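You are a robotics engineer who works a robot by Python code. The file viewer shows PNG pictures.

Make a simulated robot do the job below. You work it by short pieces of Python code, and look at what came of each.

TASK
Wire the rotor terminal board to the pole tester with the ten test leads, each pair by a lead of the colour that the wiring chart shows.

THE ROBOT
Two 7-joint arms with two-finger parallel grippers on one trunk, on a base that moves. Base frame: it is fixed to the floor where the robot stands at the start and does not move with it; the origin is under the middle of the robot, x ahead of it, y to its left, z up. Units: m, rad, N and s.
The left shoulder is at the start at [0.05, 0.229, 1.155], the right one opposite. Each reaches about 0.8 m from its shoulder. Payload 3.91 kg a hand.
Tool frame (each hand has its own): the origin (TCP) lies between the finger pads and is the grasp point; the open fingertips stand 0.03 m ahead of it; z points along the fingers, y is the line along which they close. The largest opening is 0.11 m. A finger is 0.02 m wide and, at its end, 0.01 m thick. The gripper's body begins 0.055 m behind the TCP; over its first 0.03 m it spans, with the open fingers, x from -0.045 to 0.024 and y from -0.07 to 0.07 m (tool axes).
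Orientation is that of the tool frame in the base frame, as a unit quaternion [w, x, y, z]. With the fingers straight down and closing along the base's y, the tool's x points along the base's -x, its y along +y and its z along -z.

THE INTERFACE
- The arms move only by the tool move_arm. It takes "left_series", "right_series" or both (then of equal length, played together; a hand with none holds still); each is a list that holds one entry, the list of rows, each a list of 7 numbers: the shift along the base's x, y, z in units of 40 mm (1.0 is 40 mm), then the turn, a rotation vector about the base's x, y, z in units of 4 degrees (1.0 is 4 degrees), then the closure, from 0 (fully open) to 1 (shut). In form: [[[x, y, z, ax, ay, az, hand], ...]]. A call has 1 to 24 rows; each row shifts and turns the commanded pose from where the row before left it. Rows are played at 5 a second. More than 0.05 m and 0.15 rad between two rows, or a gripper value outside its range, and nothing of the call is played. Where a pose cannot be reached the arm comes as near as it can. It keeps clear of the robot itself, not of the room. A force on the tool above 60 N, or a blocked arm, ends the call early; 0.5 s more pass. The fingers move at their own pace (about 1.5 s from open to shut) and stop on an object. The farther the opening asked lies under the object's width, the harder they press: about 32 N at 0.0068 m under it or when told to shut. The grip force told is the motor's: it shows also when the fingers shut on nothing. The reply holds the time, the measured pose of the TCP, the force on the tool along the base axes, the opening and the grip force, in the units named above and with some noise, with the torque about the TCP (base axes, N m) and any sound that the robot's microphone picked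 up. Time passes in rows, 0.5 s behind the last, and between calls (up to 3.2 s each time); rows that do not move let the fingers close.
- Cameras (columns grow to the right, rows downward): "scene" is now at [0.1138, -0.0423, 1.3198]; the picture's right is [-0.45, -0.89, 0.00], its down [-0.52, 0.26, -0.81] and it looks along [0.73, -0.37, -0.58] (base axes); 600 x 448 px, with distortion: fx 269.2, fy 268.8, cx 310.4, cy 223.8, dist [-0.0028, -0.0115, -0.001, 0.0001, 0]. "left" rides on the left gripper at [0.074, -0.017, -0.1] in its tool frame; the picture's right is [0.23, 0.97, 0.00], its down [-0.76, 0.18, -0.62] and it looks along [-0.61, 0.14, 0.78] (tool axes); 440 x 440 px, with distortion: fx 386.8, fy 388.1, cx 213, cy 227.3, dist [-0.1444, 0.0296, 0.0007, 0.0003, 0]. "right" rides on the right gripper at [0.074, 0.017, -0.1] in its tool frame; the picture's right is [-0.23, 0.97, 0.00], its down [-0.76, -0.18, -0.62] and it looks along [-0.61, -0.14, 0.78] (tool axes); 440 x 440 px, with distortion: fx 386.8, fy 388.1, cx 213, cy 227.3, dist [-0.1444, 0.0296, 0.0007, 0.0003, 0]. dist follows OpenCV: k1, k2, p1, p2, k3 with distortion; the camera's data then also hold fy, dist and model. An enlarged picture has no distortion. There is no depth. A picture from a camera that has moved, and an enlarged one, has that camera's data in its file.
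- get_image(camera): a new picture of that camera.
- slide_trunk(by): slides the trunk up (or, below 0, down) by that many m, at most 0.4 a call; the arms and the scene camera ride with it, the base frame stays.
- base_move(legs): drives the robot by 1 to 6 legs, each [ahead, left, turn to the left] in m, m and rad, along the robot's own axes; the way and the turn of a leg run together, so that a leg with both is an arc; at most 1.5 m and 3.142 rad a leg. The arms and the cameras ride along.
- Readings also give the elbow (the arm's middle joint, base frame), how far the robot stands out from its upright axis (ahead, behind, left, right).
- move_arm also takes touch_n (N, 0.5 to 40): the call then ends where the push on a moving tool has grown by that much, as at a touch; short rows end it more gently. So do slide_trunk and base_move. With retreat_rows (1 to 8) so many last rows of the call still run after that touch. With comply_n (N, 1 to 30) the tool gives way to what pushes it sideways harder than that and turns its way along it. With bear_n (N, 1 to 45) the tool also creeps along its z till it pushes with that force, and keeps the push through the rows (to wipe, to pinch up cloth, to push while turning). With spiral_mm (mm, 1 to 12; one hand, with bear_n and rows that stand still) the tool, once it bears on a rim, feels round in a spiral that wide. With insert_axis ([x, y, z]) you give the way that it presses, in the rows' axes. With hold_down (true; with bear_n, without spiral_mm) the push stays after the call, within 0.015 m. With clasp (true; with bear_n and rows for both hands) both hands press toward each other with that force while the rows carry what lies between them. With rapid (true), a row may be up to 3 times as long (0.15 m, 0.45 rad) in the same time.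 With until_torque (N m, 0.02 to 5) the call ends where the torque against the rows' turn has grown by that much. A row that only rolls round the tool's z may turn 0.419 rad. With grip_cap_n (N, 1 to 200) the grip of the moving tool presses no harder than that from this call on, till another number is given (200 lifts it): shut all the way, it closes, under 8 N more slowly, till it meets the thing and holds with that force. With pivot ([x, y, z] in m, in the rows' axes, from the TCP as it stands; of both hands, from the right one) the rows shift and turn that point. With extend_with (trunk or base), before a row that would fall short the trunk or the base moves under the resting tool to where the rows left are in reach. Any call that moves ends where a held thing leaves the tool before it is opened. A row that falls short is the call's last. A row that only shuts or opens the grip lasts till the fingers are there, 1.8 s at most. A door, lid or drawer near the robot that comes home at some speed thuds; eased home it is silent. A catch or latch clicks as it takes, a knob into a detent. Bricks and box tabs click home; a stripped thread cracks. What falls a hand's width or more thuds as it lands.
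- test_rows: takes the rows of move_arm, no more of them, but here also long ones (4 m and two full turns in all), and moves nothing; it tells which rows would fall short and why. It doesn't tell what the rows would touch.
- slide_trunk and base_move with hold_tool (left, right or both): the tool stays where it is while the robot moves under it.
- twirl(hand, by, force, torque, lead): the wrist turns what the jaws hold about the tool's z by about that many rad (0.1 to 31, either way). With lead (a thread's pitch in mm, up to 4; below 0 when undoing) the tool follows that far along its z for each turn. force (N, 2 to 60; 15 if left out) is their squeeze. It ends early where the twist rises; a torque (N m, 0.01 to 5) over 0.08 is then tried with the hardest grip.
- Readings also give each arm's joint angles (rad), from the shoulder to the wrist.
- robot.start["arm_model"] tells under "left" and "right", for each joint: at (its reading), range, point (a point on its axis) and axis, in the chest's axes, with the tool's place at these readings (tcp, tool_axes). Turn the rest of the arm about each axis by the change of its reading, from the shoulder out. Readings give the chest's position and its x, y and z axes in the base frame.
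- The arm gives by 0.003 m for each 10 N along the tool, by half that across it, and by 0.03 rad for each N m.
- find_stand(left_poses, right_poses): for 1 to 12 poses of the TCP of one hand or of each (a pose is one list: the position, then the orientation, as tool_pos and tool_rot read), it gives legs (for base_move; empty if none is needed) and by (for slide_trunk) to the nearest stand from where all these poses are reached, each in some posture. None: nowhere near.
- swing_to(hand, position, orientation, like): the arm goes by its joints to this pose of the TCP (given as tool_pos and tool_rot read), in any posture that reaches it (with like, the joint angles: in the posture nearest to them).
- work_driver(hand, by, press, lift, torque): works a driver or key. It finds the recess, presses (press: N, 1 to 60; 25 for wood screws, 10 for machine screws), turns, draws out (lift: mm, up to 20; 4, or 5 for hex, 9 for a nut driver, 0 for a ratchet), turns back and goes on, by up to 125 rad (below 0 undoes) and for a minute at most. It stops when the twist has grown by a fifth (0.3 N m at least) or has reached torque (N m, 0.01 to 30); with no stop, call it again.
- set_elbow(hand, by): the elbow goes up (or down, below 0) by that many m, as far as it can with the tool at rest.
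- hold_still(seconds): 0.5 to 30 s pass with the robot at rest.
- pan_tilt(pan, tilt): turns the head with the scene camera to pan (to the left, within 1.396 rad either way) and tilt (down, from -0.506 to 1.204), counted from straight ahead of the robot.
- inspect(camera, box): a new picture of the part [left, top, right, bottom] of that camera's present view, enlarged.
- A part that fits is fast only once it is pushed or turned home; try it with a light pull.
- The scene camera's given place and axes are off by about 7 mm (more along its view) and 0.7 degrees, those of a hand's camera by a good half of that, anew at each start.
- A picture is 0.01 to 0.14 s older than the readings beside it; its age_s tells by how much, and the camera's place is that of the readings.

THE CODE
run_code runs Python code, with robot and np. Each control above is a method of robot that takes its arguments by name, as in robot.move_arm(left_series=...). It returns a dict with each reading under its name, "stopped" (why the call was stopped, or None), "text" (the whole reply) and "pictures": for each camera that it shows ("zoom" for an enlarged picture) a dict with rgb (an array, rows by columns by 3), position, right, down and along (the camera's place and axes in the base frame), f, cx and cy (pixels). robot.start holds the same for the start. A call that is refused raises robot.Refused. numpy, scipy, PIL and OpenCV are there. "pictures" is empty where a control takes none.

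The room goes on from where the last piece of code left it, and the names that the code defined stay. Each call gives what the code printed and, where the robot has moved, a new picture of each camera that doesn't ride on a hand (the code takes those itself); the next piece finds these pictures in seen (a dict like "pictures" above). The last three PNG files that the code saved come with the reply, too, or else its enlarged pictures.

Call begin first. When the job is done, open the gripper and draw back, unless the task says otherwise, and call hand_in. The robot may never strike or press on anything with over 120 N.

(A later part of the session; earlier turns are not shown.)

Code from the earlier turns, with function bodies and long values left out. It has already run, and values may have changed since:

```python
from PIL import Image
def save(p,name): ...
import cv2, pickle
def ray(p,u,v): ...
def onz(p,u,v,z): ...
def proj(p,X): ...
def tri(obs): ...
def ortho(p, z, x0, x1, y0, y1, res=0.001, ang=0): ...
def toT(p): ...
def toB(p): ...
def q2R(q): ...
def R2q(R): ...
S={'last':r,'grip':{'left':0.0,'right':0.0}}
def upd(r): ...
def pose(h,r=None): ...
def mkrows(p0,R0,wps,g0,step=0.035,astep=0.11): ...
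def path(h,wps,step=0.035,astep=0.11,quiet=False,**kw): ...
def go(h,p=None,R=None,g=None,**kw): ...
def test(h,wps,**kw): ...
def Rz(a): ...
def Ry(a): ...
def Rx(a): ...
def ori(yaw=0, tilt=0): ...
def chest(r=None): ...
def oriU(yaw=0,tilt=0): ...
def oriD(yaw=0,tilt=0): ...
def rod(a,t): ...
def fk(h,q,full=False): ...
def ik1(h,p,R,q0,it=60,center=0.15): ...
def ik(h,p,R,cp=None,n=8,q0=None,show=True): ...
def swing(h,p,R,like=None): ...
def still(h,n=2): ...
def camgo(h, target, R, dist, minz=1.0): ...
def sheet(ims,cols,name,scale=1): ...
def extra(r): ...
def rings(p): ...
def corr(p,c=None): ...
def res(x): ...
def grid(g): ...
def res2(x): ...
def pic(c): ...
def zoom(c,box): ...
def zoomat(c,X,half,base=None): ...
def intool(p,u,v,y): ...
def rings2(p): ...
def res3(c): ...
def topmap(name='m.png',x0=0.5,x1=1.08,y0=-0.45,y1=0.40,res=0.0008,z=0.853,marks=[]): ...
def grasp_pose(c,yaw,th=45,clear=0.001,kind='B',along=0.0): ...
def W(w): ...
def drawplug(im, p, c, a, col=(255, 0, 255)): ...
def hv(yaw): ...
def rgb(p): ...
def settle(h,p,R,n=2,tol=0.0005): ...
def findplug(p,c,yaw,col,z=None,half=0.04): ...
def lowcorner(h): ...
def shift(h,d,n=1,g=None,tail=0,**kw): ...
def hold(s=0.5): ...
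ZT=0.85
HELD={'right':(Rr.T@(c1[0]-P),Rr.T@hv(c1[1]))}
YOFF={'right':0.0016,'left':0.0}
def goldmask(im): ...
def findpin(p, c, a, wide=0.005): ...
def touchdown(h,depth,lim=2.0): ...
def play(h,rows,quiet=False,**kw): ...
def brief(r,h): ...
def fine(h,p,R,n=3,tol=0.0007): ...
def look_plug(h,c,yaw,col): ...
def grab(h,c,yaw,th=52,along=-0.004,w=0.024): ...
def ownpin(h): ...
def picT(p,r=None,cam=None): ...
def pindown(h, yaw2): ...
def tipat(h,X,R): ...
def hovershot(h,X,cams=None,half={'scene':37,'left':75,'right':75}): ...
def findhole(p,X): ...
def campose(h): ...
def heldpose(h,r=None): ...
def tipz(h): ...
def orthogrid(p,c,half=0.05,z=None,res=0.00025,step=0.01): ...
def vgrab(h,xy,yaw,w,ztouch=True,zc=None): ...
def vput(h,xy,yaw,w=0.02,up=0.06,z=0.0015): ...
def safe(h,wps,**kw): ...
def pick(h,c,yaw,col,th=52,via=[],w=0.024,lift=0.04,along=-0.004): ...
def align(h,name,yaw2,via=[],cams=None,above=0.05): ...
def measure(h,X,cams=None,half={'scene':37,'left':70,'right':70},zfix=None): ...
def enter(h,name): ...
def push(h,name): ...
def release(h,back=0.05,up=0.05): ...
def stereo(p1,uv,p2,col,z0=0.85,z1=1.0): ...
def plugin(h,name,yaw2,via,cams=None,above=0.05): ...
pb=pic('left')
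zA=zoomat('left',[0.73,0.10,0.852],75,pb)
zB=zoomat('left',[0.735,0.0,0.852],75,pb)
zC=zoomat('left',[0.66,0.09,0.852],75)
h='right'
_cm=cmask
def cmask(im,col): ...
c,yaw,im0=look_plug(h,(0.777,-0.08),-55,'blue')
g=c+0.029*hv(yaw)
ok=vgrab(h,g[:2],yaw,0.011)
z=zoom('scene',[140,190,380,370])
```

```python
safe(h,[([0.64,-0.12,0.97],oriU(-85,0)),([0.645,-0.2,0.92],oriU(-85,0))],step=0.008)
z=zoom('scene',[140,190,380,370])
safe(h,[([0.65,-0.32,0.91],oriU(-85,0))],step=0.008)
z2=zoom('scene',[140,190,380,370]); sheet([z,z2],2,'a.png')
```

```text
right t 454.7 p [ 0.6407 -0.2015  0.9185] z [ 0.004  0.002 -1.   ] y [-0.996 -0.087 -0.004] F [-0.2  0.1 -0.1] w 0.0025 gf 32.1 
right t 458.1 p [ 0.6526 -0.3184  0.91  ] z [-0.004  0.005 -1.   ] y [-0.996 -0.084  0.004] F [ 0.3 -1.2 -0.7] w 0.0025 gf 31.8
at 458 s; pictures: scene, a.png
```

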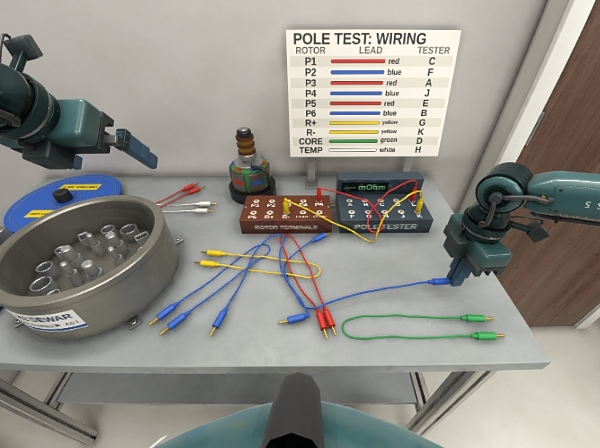

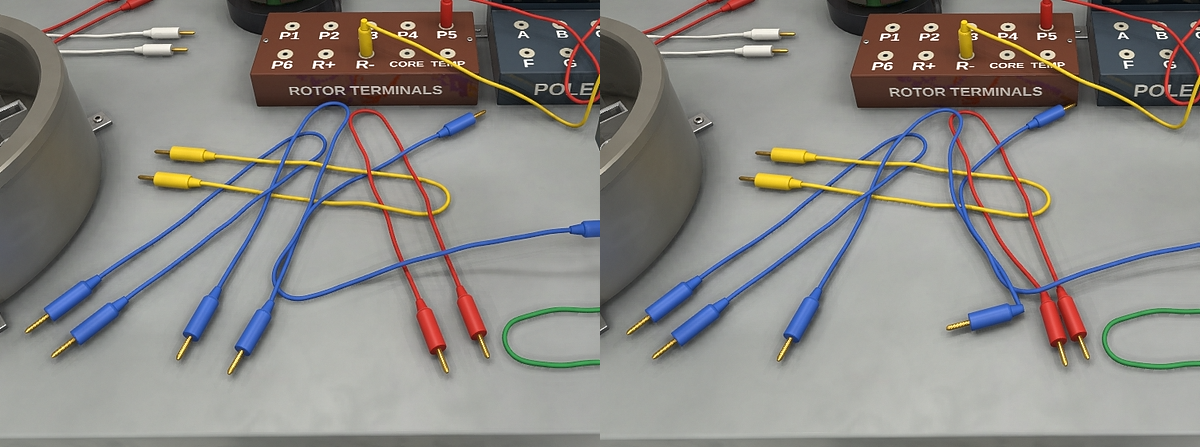

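```python
safe(h,[([0.63,-0.25,1.0],oriU(-85,0)),([0.60,-0.16,1.12],oriU(-85,0))],step=0.008)
z=zoom('scene',[200,170,440,350])
safe(h,[([0.59,-0.13,1.19],oriU(-85,0))],step=0.008)
z2=zoom('scene',[200,170,440,350]); sheet([z,z2],2,'a.png')
```

```text
right t 465.9 p [ 0.6011 -0.1618  1.1219] z [ 0.004  0.002 -1.   ] y [-0.996 -0.087 -0.004] F [-0.3 -1.  -0.1] w 0.0025 gf 32.1 
right t 468.4 p [ 0.5881 -0.1285  1.1897] z [-0.001 -0.006 -1.   ] y [-0.996 -0.087  0.002] F [-0.3 -0.5 -0.3] w 0.0025 gf 32.4
at 468 s; pictures: scene, a.png
```

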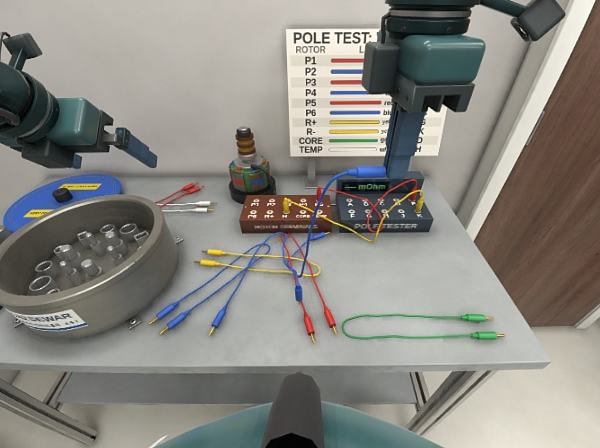

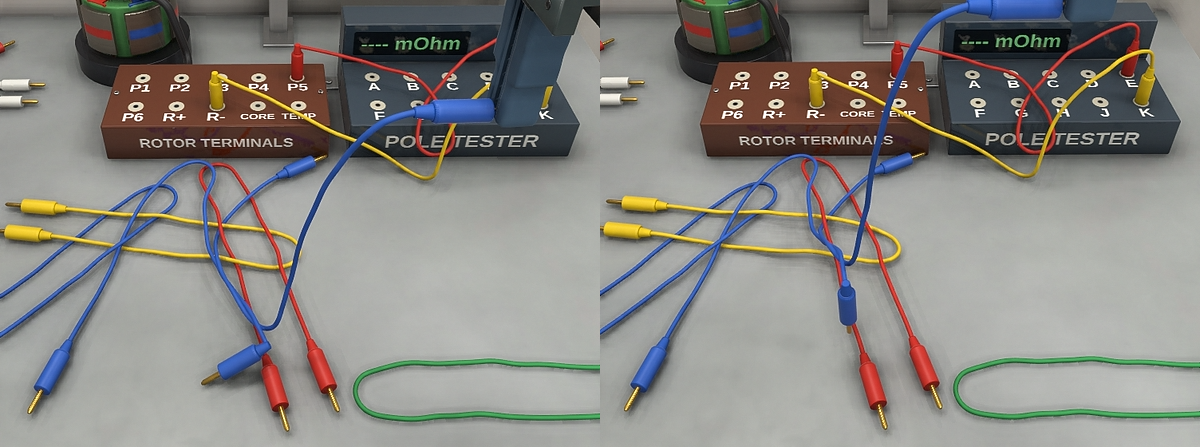

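```python
safe(h,[([0.585,-0.12,1.24],oriU(-85,0))],step=0.006); hold(1.0)
z=zoom('scene',[220,170,400,320])
safe('left',[([0.62,0.22,1.06],oriU(-70,60))],quiet=True); hold(0.5); z2=pic('left')
sheet([z,z2],2,'a.png')
```

```text
right t 473.2 p [ 0.5853 -0.1209  1.2419] z [-0.002  0.004 -1.   ] y [-0.996 -0.089  0.002] F [ 0.5 -0.8 -0.1] w 0.0025 gf 31.8
at 478 s; pictures: scene, a.png
```

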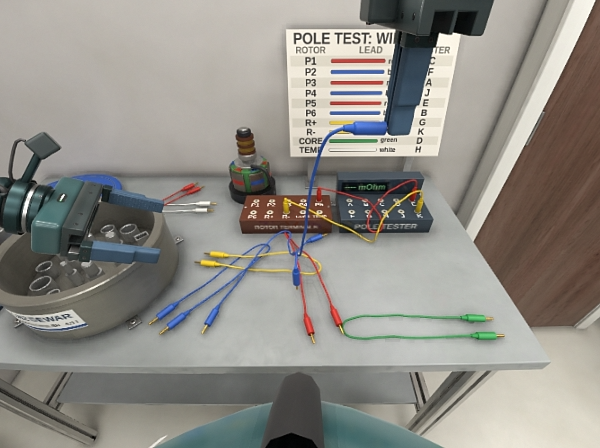

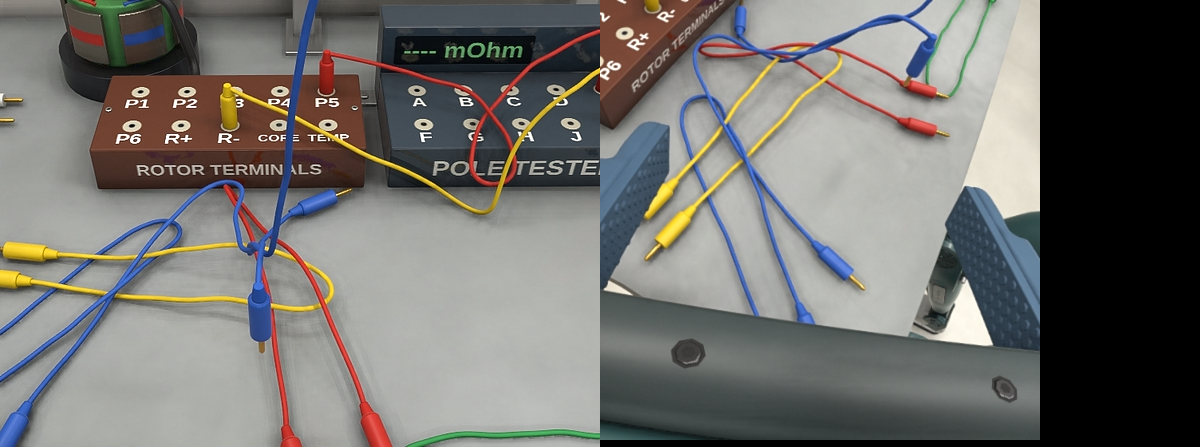

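```python
hold(1.0)
X0_,_=tri([(z,260,316),(z2,324,55)]); print(X0_,_)
za=zoomat('scene',X0_,37); zb=zoomat('left',X0_,55); sheet([za,zb],2,'a.png')
```

```text
[ 0.6089 -0.0102  0.952 ] [np.float64(6.101569759182774e-05), np.float64(6.101569759191171e-05)]
at 479 s; pictures: scene, a.png
```

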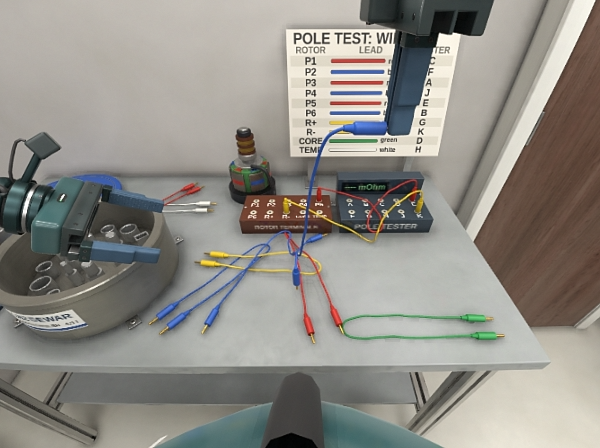

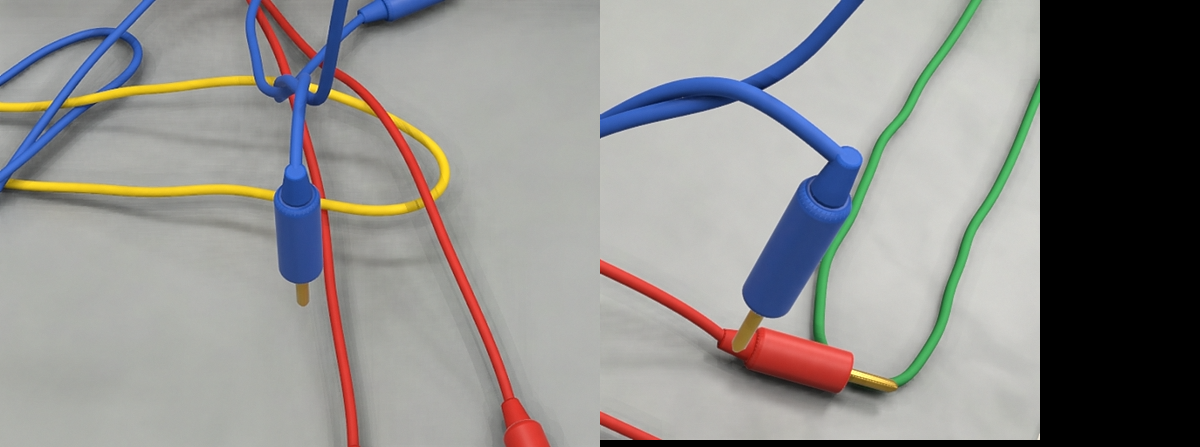

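```python
tp,_=tri([(za,303,306),(zb,137,351)]); tt,_=tri([(za,296,170),(zb,248,157)]); print(tp,tt,np.linalg.norm(tp-tt))
cA=tp+(tt-tp)/np.linalg.norm(tt-tp)*0.034
HELD['left']=(np.array([-0.001,0,0.024]),np.array([0.616,0,0.788]))
hl='left'; R=pindown(hl,-80); p=cA-R@HELD[hl][0]
safe(hl,[([0.61,0.16,1.06],oriU(-100,20),W(0.05)),([0.6,0.14,1.05],oriU(-170,10)),(p-R[:,2]*0.06,R)]) ; print(S['last']['left_joint angles']); hold(0.5)
za=zoomat('scene',cA,50); zb=zoomat('left',cA,100); sheet([za,drawplug(rgb(zb),zb,cA,tp-tt)],2,'a.png')
```

```text
[ 0.6096 -0.0094  0.9127] [ 0.6106 -0.0095  0.973 ] 0.06028991482530779
left hand would fall short: row 14 (row 14: joint 7 at its end (1 is at the shoulder); short by 0.017 m and 0.279 rad; another posture of the arm reaches the last pose; with extend_with the robot looks for a place from which the rows are in reach)
Traceback (most recent call last):
  File "code75", line 6, in <module>
    safe(hl,[([0.61,0.16,1.06],oriU(-100,20),W(0.05)),([0.6,0.14,1.05],oriU(-170,10)),(p-R[:,2]*0.06,R)]) ; print(S['last']['left_joint angles']); hold(0.5)
    ~~~~^^^^^^^^^^^^^^^^^^^^^^^^^^^^^^^^^^^^^^^^^^^^^^^^^^^^^^^^^^^^^^^^^^^^^^^^^^^^^^^^^^^^^^^^^^^^^^^^^
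  File "code49", line 4, in safe
    if 'every row is in reach' not in t: print(t); raise RuntimeError('short')
                                                   ^^^^^^^^^^^^^^^^^^^^^^^^^^^
RuntimeError: short
at 479 s; pictures: scene
```

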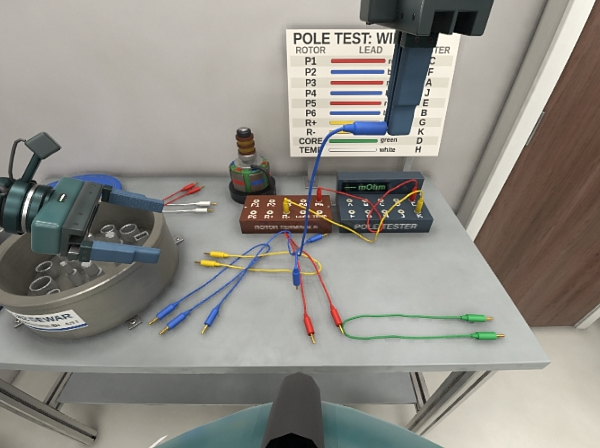

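```python
R=oriU(-80,50); p=cA-R@np.array([0,0,0.018])
safe(hl,[(p-R[:,2]*0.09,R,W(0.05)),(p-R[:,2]*0.04,R)],step=0.02) ; print(S['last']['left_joint angles']); hold(0.5)
za=zoomat('scene',cA,50); zb=zoomat('left',cA,100); sheet([za,drawplug(rgb(zb),zb,cA,tp-tt)],2,'a.png')
```

```text
left t 482.0 p [0.6024 0.0351 0.9833] z [ 0.128 -0.756 -0.641] y [-0.985 -0.172  0.006] F [-0.4  0.4  0.5] w 0.0502 gf 0.0 
[1.932, 0.88, -2.185, 2.147, -1.065, 0.346, -0.593]
at 482 s; pictures: scene, a.png
```

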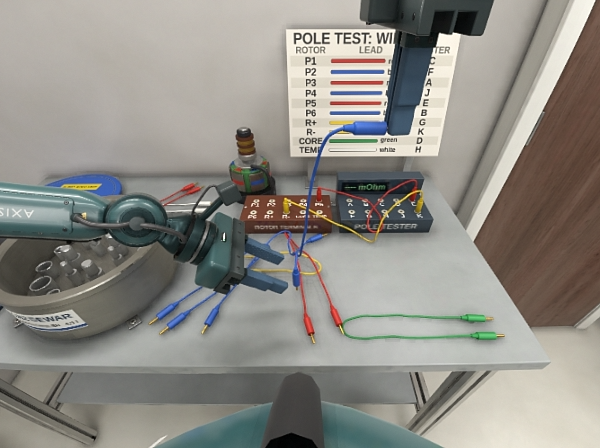

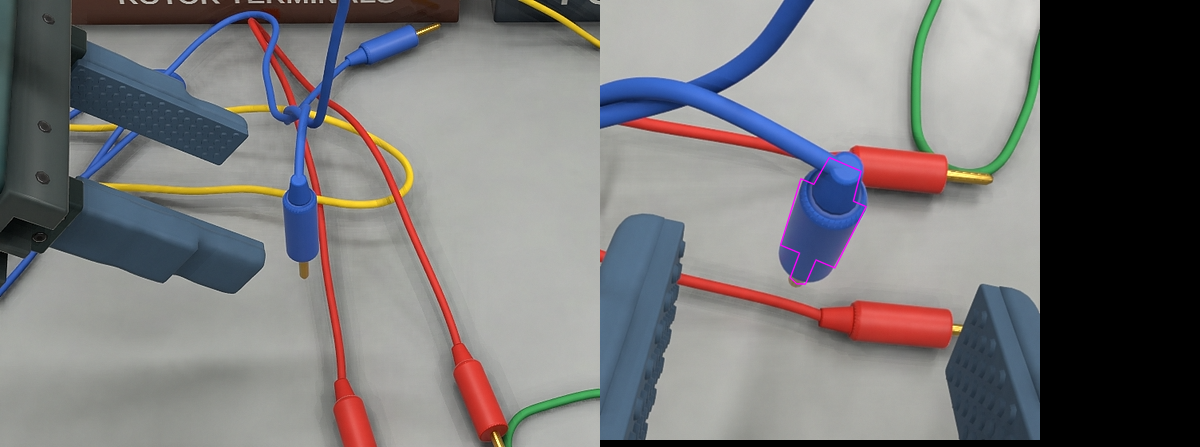

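```python
p=cA+[0,0,-0.004]-R@np.array([0,0,0.018])
safe(hl,[(p-R[:,2]*0.03,R,W(0.03)),(p,R)],step=0.008,quiet=True); shift(hl,[0,0,0],g=1.0,tail=2); 
if S['last']['left_gripper_width']>0.008:
    safe(hl,[(p+[0.02,0.005,0.05],R),(p+[0.075,0.0,0.06],R)],step=0.008)
za=zoom('scene',[220,170,400,320]); zb=pic('left'); sheet([za,zb],2,'a.png')
```

```text
left t 485.2 p [0.6066 0.0029 0.9559] z [ 0.134 -0.754 -0.643] y [-0.985 -0.171 -0.005] F [-0.6  0.7 -0.1] w 0.0117 gf 32.8 
left t 488.6 p [0.6818 0.0035 1.0148] z [ 0.128 -0.754 -0.644] y [-0.985 -0.17   0.004] F [-1.1  0.1 -0.1] w 0.0117 gf 32.1
at 489 s; pictures: scene, a.png
```

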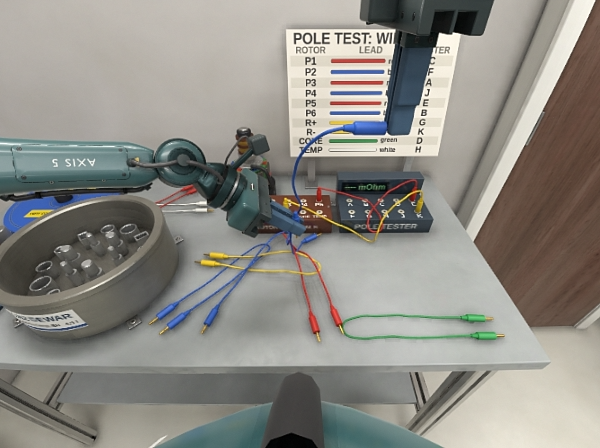

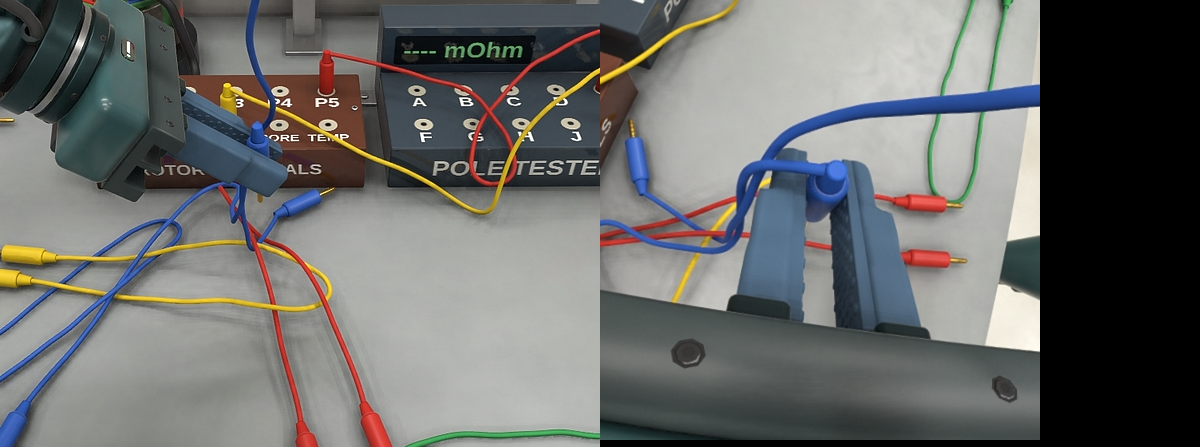

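```python
P,_=pose(hl); safe(hl,[(P+[0,0.025,0],R)],step=0.008,quiet=True)
safe('right',[([0.60,-0.18,1.10],oriU(-85,0)),([0.62,-0.24,0.98],oriU(-85,0)),([0.63,-0.27,0.92],oriU(-85,0))],step=0.01)
za=zoom('scene',[220,190,420,340]); zb=pic('left'); sheet([za,zb],2,'a.png')
```

```text
right t 501.5 p [ 0.6295 -0.2667  0.9172] z [-0.002 -0.003 -1.   ] y [-0.996 -0.087  0.002] F [-0.6  0.2 -0.4] w 0.0025 gf 31.8
at 502 s; pictures: scene, a.png
```

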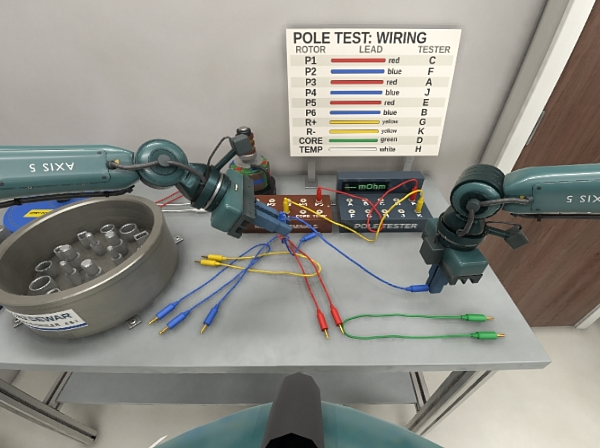

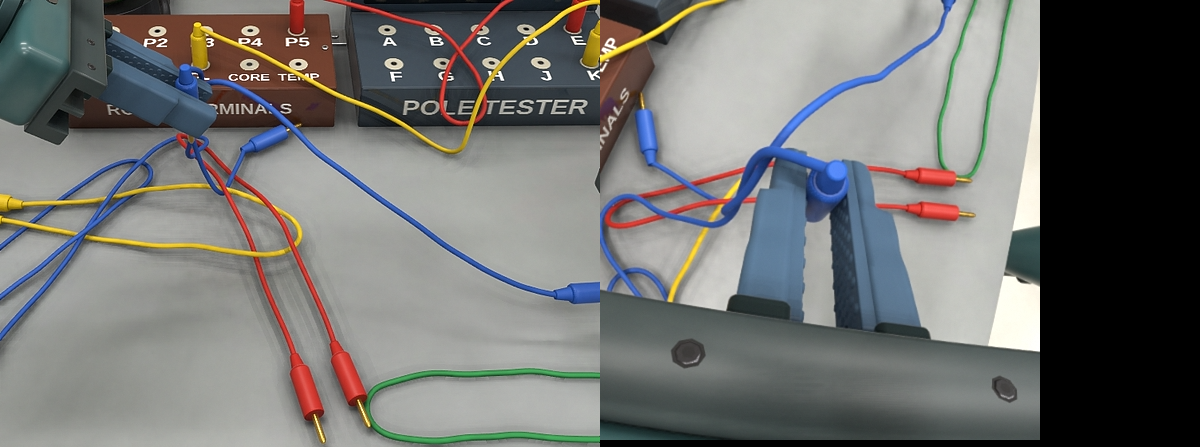

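```python
za=zoom('scene',[255,195,345,265]); zb=zoom('left',[70,120,220,270]); sheet([za,zb],2,'a.png',1.4)
```

```text
at 505 s; pictures: a.png
```

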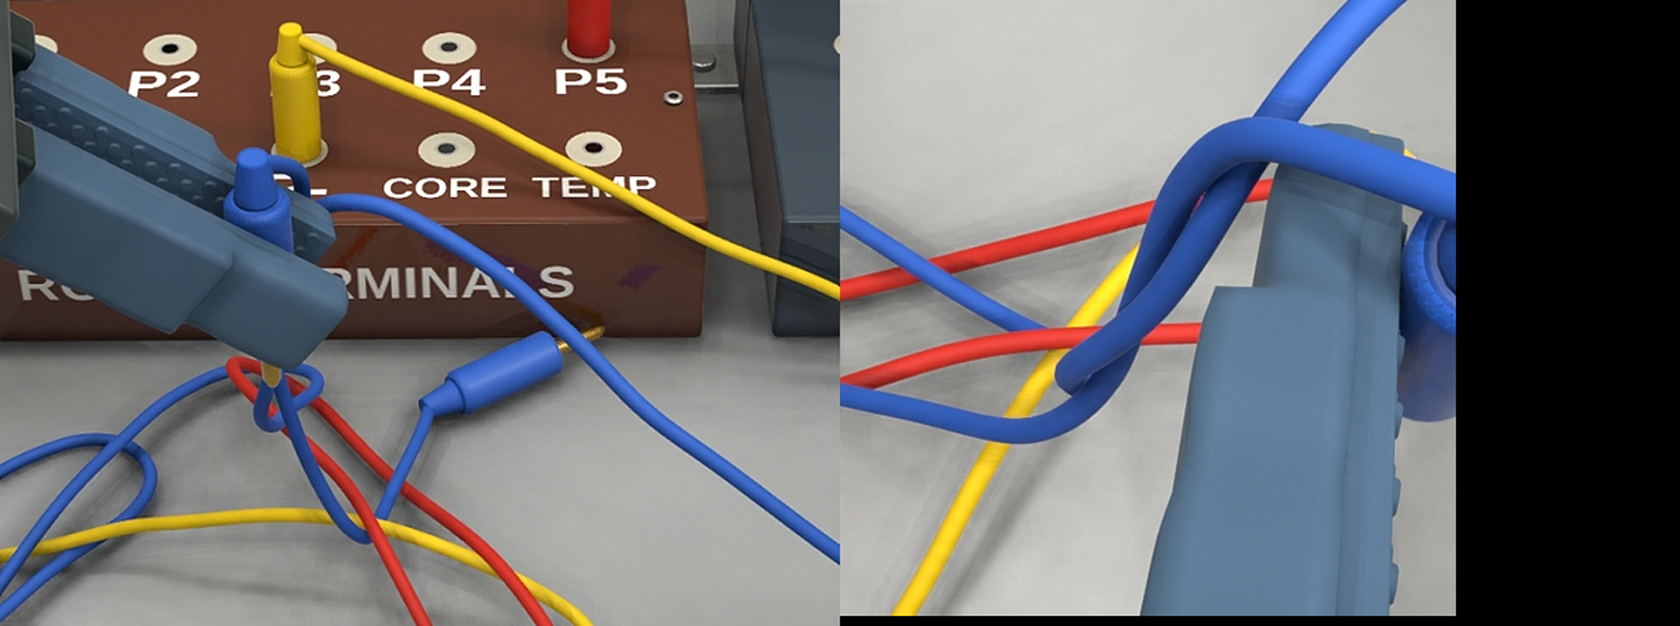

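```python
safe('right',[([0.615,-0.30,0.895],oriU(-85,0))],step=0.01,quiet=True)
P,_=pose(hl); safe(hl,[(P+[0,0,0.05],R),(P+[0.06,-0.03,0.05],R),(P+[0.075,-0.10,0.02],R)],step=0.008)
za=zoom('scene',[230,180,400,310]); zb=pic('left'); sheet([za,zb],2,'a.png',1.3)
```

```text
left t 515.4 p [ 0.7586 -0.0715  1.0326] z [ 0.136 -0.754 -0.643] y [-0.985 -0.174 -0.004] F [ 0.1 -0.5 -0.3] w 0.0117 gf 31.9
at 516 s; pictures: scene, a.png
```

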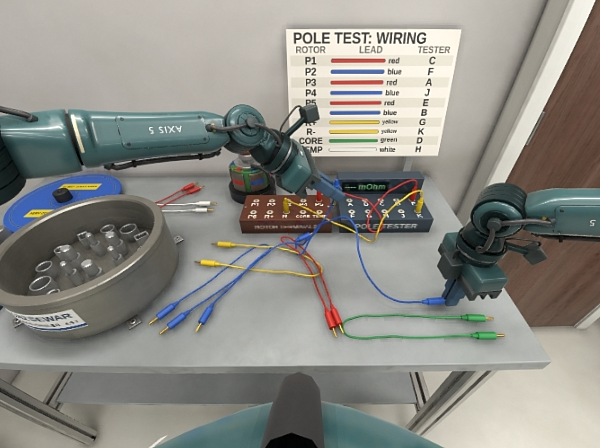

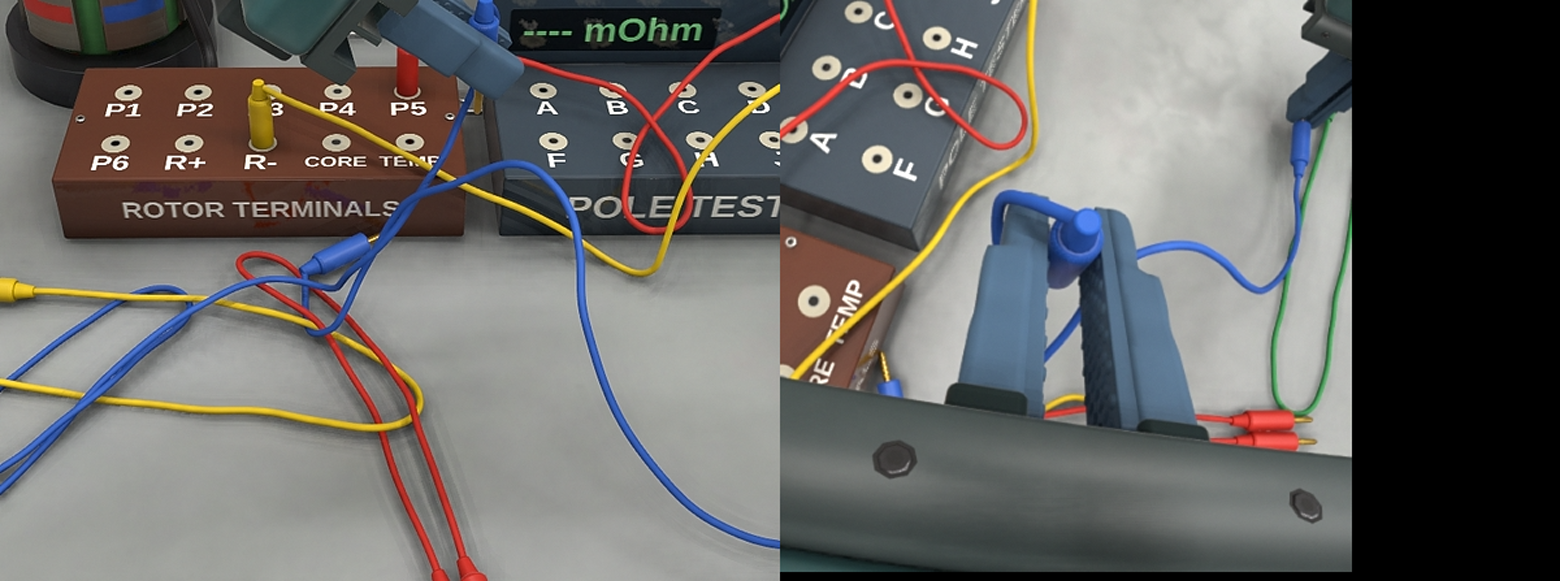

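```python
Rv=oriU(-80,-5)
P,_=pose(hl)
safe(hl,[([0.72,-0.09,0.96],oriU(-80,30)),([0.705,-0.115,0.915],Rv)],step=0.01)
r=go(hl,[0.705,-0.115,0.885],Rv,step=0.003,touch_n=3)
za=zoom('scene',[230,200,400,330])
shift(hl,[0,0,0],g=W(0.03),tail=2,quiet=True); shift(hl,[0,0,0.04],n=4,quiet=True)
zb=zoom('scene',[230,200,400,330]); sheet([za,zb],2,'a.png')
```

```text
left t 521.9 p [ 0.7032 -0.112   0.9153] z [-0.017  0.086 -0.996] y [-0.984 -0.176  0.001] F [-0.5  0.4 -0.5] w 0.0117 gf 32.2 
   >> stopped in row 11 (left hand): the force on the tool changed by as much as was asked; the commanded pose now lies on the row's line, as far along as the tool got
left t 524.8 p [ 0.7052 -0.1152  0.886 ] z [-0.015  0.085 -0.996] y [-0.984 -0.176 -0.   ] F [ 0.2 -0.1  0.9] w 0.0117 gf 31.9 STOP
at 527 s; pictures: scene, a.png
```

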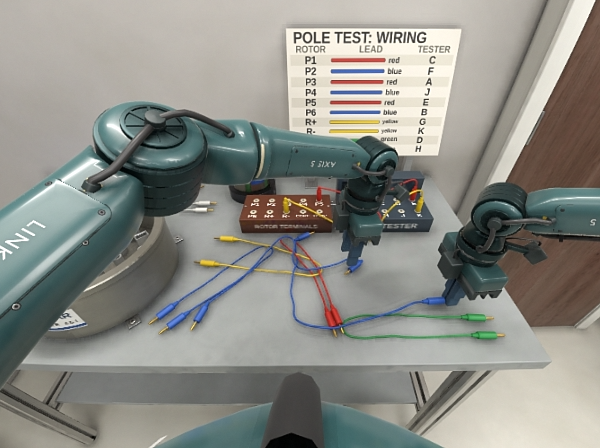

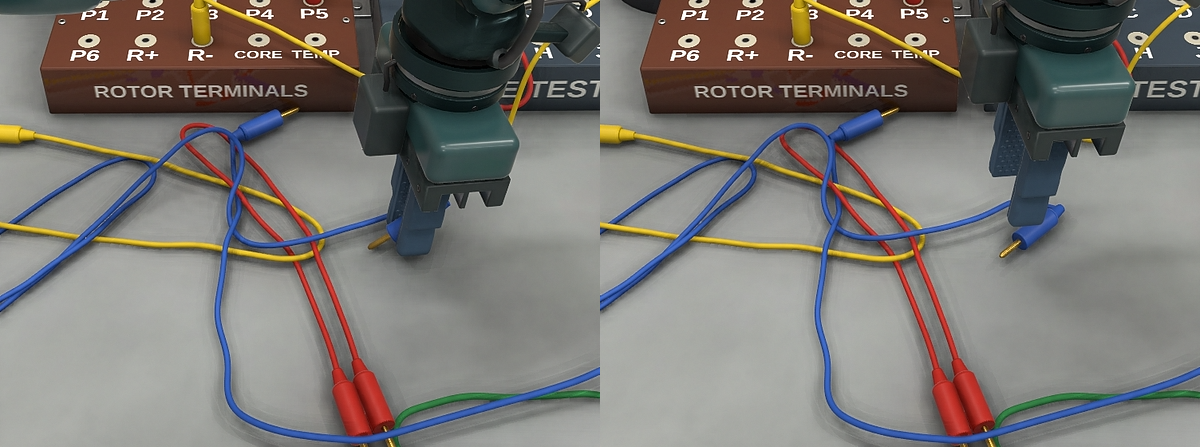

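```python
safe(hl,[([0.70,0.0,1.04],oriU(-60,20)),([0.66,0.24,1.13],oriU(-20,40))],quiet=True)
ims=[]
for p_ in ([0.58,-0.32,1.0],[0.55,-0.41,1.0],[0.535,-0.45,1.0]):
    safe('right',[(p_,oriU(-85,0))],step=0.007,quiet=True); ims.append(zoom('scene',[220,215,380,335]))
sheet(ims,3,'a.png')
```

```text
at 539 s; pictures: scene, a.png
```

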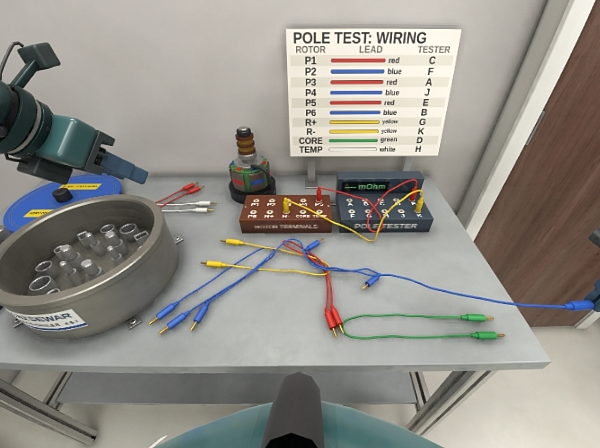

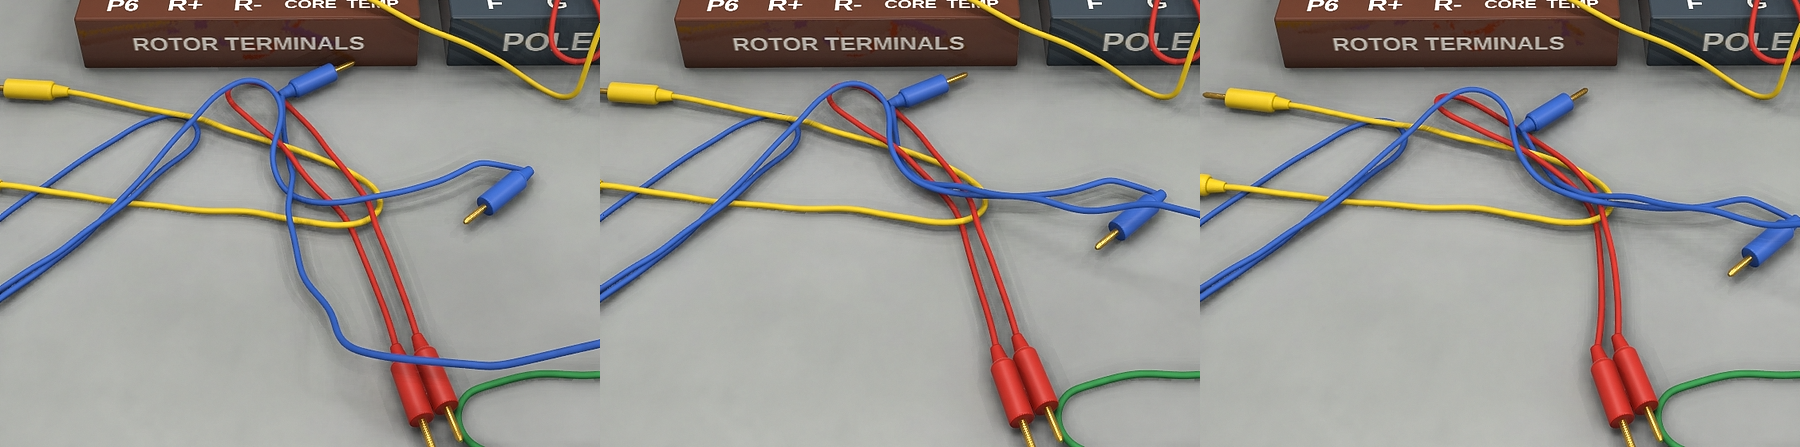

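```python
safe('right',[([0.53,-0.36,1.06],oriU(-85,0)),([0.52,-0.24,1.10],oriU(-85,0))],step=0.01,quiet=True)
safe(hl,[([0.74,0.05,1.0],oriU(-15,35),0.0)],quiet=True); hold(0.5); pb=pic(hl)
zA=zoomat(hl,[0.735,-0.02,0.852],85,pb); 
Image.fromarray(np.hstack([cv2.resize(rgb(pb),(640,640),interpolation=cv2.INTER_CUBIC),cv2.resize(orthogrid(zA,[0.73,-0.02],half=0.06,z=0.853,res=0.0002),(640,640))])).save('a.png')
```

```text
at 550 s; pictures: scene, a.png
```

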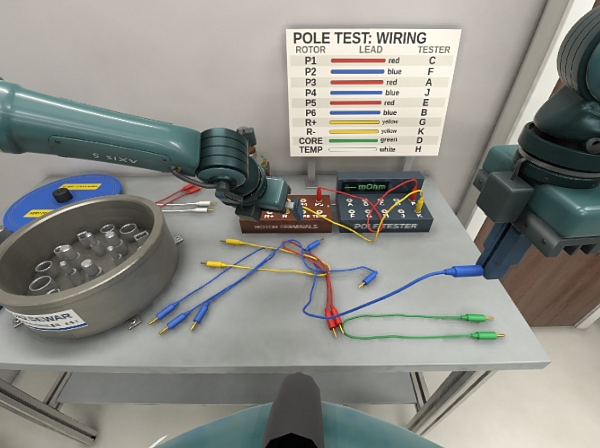

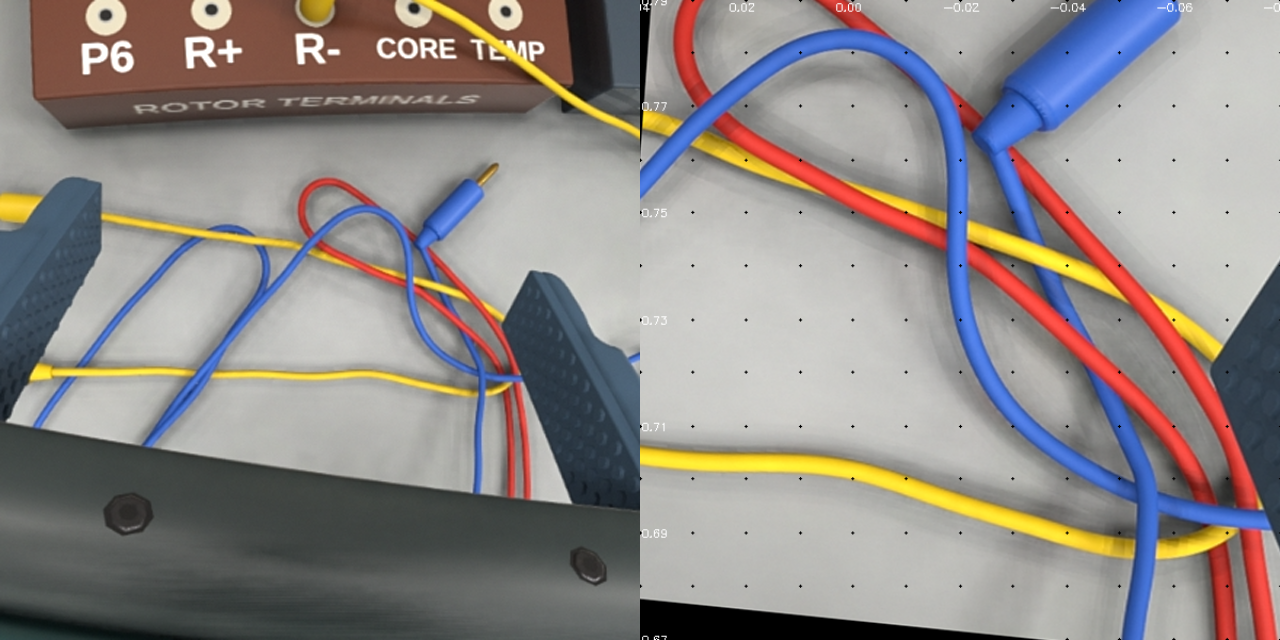

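```python
def touchdown(h,depth,lim=2.0):
    for k in range(3):
        d=lowcorner(h)-ZT+0.002
        if d<0.0035: break
        r=shift(h,[0,0,-d],n=max(1,int(d/0.002)),touch_n=4,quiet=True); r=hold(0.6)
        if toT(r[h+'_force'])[2]>lim: break
    for i in range(10):
        r=hold(0.6); F=toT(r[h+'_force'])
        if F[2]>7: shift(h,[0,0,0.0005],quiet=True)
        elif F[2]>lim: break
        else: shift(h,[0,0,-0.0005],quiet=True)
    print('touch: corner z %.4f F'%lowcorner(h),F.round(1))
safe(hl,[([0.755,0.004,0.95],oriU(-80,10),W(0.02)),([0.755,0.004,0.92],oriU(-113,0))],quiet=True); print(S['last']['left_joint angles'])
ok=vgrab(hl,(0.7545,0.003),-113,0.018)
if ok: shift(hl,[0,0.0,0.055],n=8)
za=zoom('scene',[230,200,390,320]); sheet([za,pic(hl)],2,'a.png')
```

```text
[1.682, 0.138, -1.943, 1.115, -1.306, 1.309, -1.054]
touch: corner z 0.8522 F [ 1.3 -0.2  2.2]
left t 561.5 p [0.7537 0.0042 0.884 ] z [-0.003 -0.008 -1.   ] y [-0.922  0.387 -0.001] F [-0.7  1.   0.2] w 0.0016 gf 31.6 
left t 563.5 p [0.7542 0.0047 0.9391] z [-0.003 -0.008 -1.   ] y [-0.922  0.387 -0.001] F [ 0.3  0.  -1.6] w 0.0016 gf 31.6
at 564 s; pictures: scene, a.png
```

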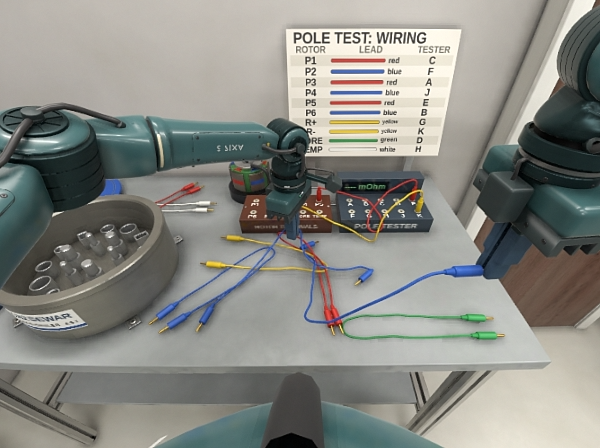

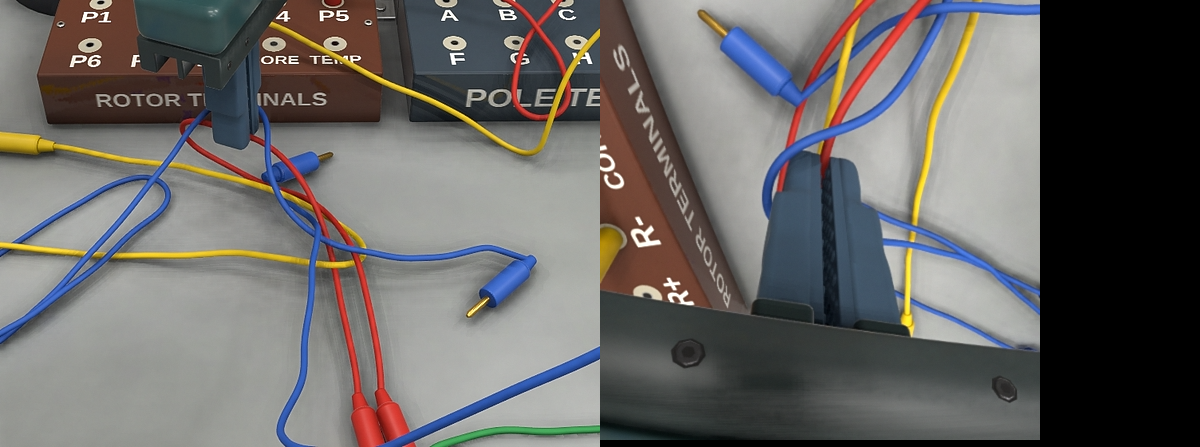

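```python
safe(hl,[([0.732,0.008,0.90],oriU(-113,0))],step=0.008,quiet=True); go(hl,[0.732,0.008,0.886],None,step=0.003,touch_n=4,quiet=True)
shift(hl,[0,0,0],g=W(0.012),tail=2,quiet=True); shift(hl,[0,0,0.06],n=6,quiet=True)
safe(hl,[([0.74,0.05,1.0],oriU(-15,35),0.0)],quiet=True); hold(0.5); pb=pic(hl)
def closeup(h,c,half=0.06,name='a.png',z=0.853):
    pb=pic(h); zA=zoomat(h,[c[0],c[1],z],min(215,1.15*half*387/np.linalg.norm(pb['position']-[c[0],c[1],z])),pb)
    Image.fromarray(np.hstack([cv2.resize(rgb(pb),(600,600),interpolation=cv2.INTER_CUBIC),cv2.resize(orthogrid(zA,c,half=half,z=z,res=half/300),(600,600))])).save(name); return pb,zA
closeup(hl,[0.73,-0.01])
```

```text
at 575 s; pictures: scene, a.png
```

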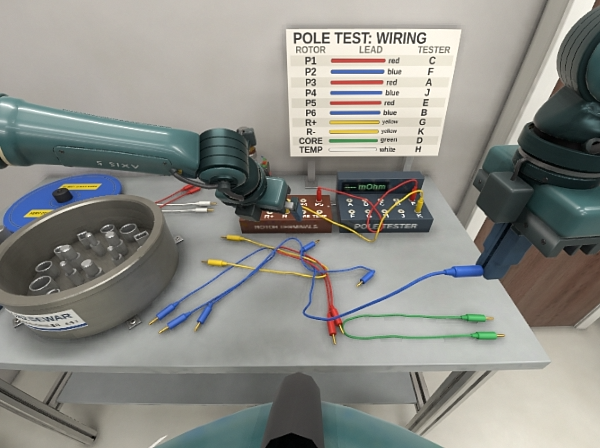

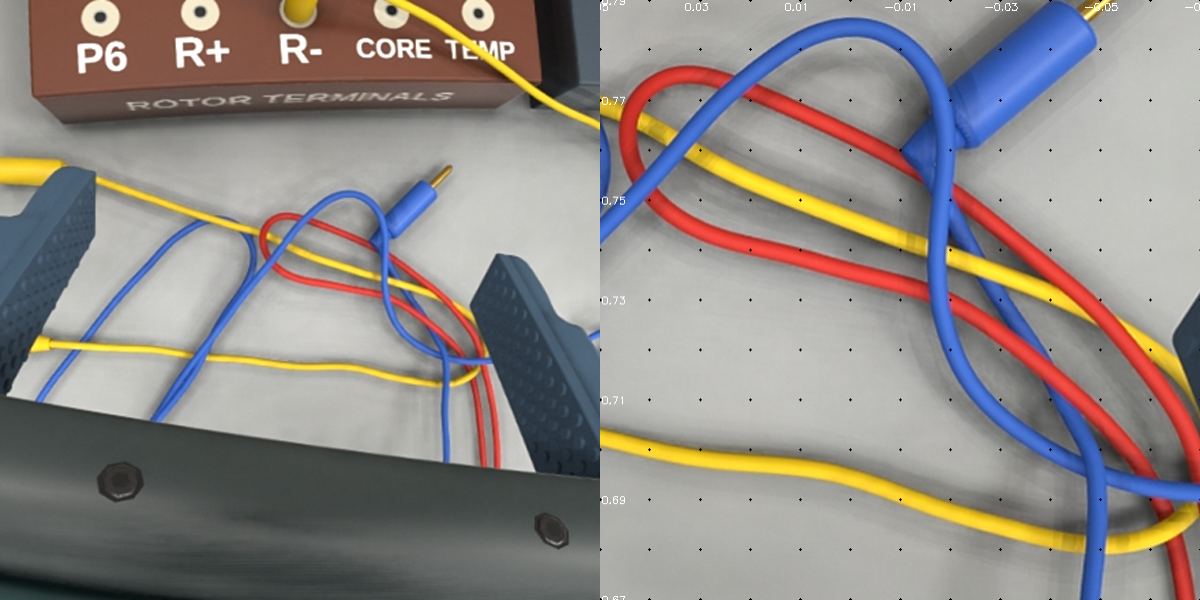

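```python
def vgrab(h,xy,yaw,w,zmax=0.0045):
    R=oriU(yaw,0); p=np.array([xy[0],xy[1],ZT+0.03])-R[:,1]*YOFF[h]
    go(h,p+[0,0,0.03],R,W(w),quiet=True); still(h,2); go(h,p+[0,0,0.014],R,quiet=True); hold(0.5)
    touchdown(h,0.014)
    if lowcorner(h)>ZT+zmax: print('too high'); return False
    shift(h,[0,0,0],g=1.0,tail=2,quiet=True); r=hold(0.5); brief(r,h); return True
safe(hl,[([0.745,0.006,0.95],oriU(-80,10),W(0.02)),([0.7425,0.006,0.92],oriU(-107,0))],quiet=True)
ok=vgrab(hl,(0.742,0.007),-107,0.02)
if ok: shift(hl,[0,0.0,0.06],n=8)
za=zoom('scene',[230,200,390,320]); sheet([za,pic(hl)],2,'a.png')
```

```text
touch: corner z 0.8534 F [1.3 0.2 2.2]
left t 590.0 p [0.7438 0.008  0.8833] z [ 0.002 -0.004 -1.   ] y [-0.958  0.288 -0.003] F [ 1.7 -1.   2.2] w 0.0026 gf 32.5 
left t 592.1 p [0.7429 0.007  0.9433] z [ 0.    -0.003 -1.   ] y [-0.957  0.29  -0.001] F [-0.2  0.  -1. ] w 0.0026 gf 31.5
at 592 s; pictures: scene, a.png
```

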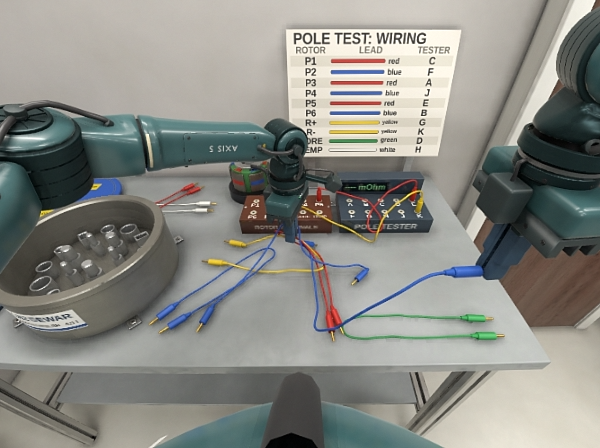

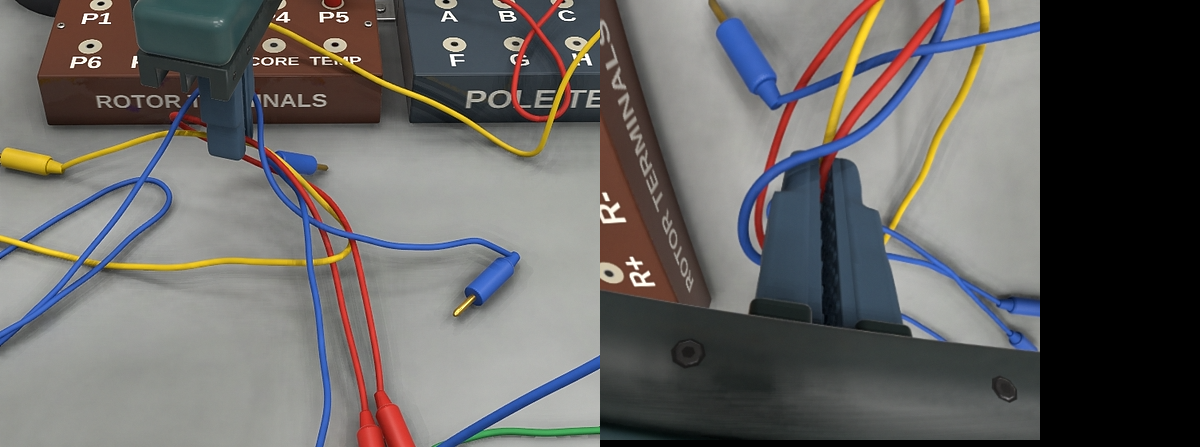

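```python
ims=[]
for p_ in ([0.50,-0.36,1.11],[0.49,-0.42,1.12],[0.48,-0.47,1.13]):
    r=safe('right',[(p_,oriU(-85,0))],step=0.006,quiet=True,touch_n=4); ims.append(zoom('scene',[230,210,390,330])); print(r['stopped'])
sheet(ims,3,'a.png')
```

```text
None
right hand would fall short: row 1 (row 1: joint 1, 6 at its end (1 is at the shoulder); short by 0.009 m and 0.0 rad; another posture of the arm reaches the last pose; with extend_with the robot looks for a place from which the rows are in reach)
Traceback (most recent call last):
  File "code87", line 4, in <module>
    r=safe('right',[(p_,oriU(-85,0))],step=0.006,quiet=True,touch_n=4); ims.append(zoom('scene',[230,210,390,330])); print(r['stopped'])
  File "code49", line 4, in safe
    if 'every row is in reach' not in t: print(t); raise RuntimeError('short')
                                                   ^^^^^^^^^^^^^^^^^^^^^^^^^^^
RuntimeError: short
at 598 s; pictures: scene, 933_zoom.png
```

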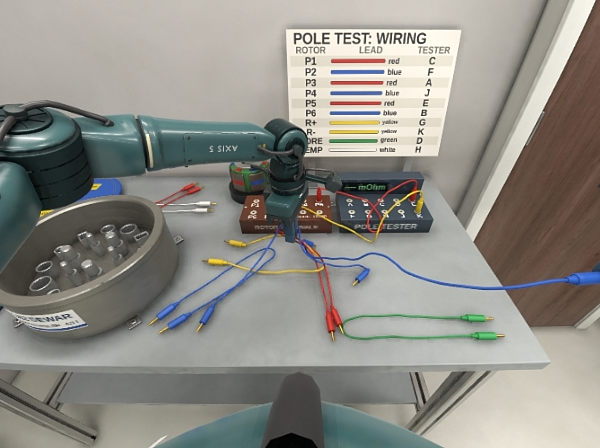

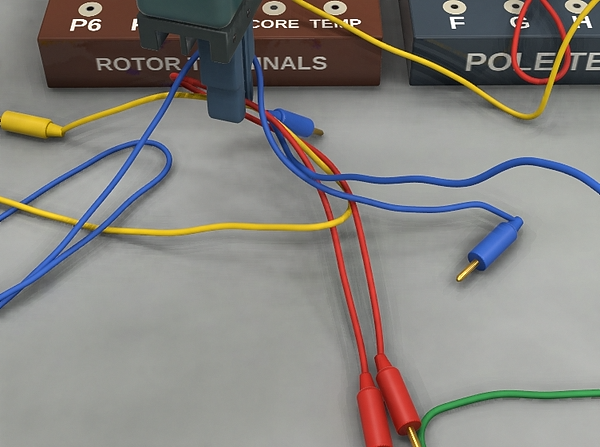

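```python
ims=[]
for p_ in ([0.54,-0.45,1.10],[0.54,-0.49,1.11],[0.54,-0.53,1.12]):
    r=safe('right',[(p_,oriU(-85,0))],step=0.006,quiet=True,touch_n=4); ims.append(zoom('scene',[250,215,390,320])); print(r['stopped'],toT(r['right_force']).round(1))
    if r['stopped']: break
sheet(ims,3,'a.png')
```

```text
None [-0.4 -0.1 -0.1]
None [-0.2 -0.4  0.2]
right hand would fall short: row 1 (row 1: joint 1, 6 at its end (1 is at the shoulder); short by 0.012 m and 0.0 rad; another posture of the arm reaches the last pose; with extend_with the robot looks for a place from which the rows are in reach)
Traceback (most recent call last):
  File "code88", line 4, in <module>
    r=safe('right',[(p_,oriU(-85,0))],step=0.006,quiet=True,touch_n=4); ims.append(zoom('scene',[250,215,390,320])); print(r['stopped'],toT(r['right_force']).round(1))
  File "code49", line 4, in safe
    if 'every row is in reach' not in t: print(t); raise RuntimeError('short')
                                                   ^^^^^^^^^^^^^^^^^^^^^^^^^^^
RuntimeError: short
at 605 s; pictures: scene, 938_zoom.png, 941_zoom.png
```

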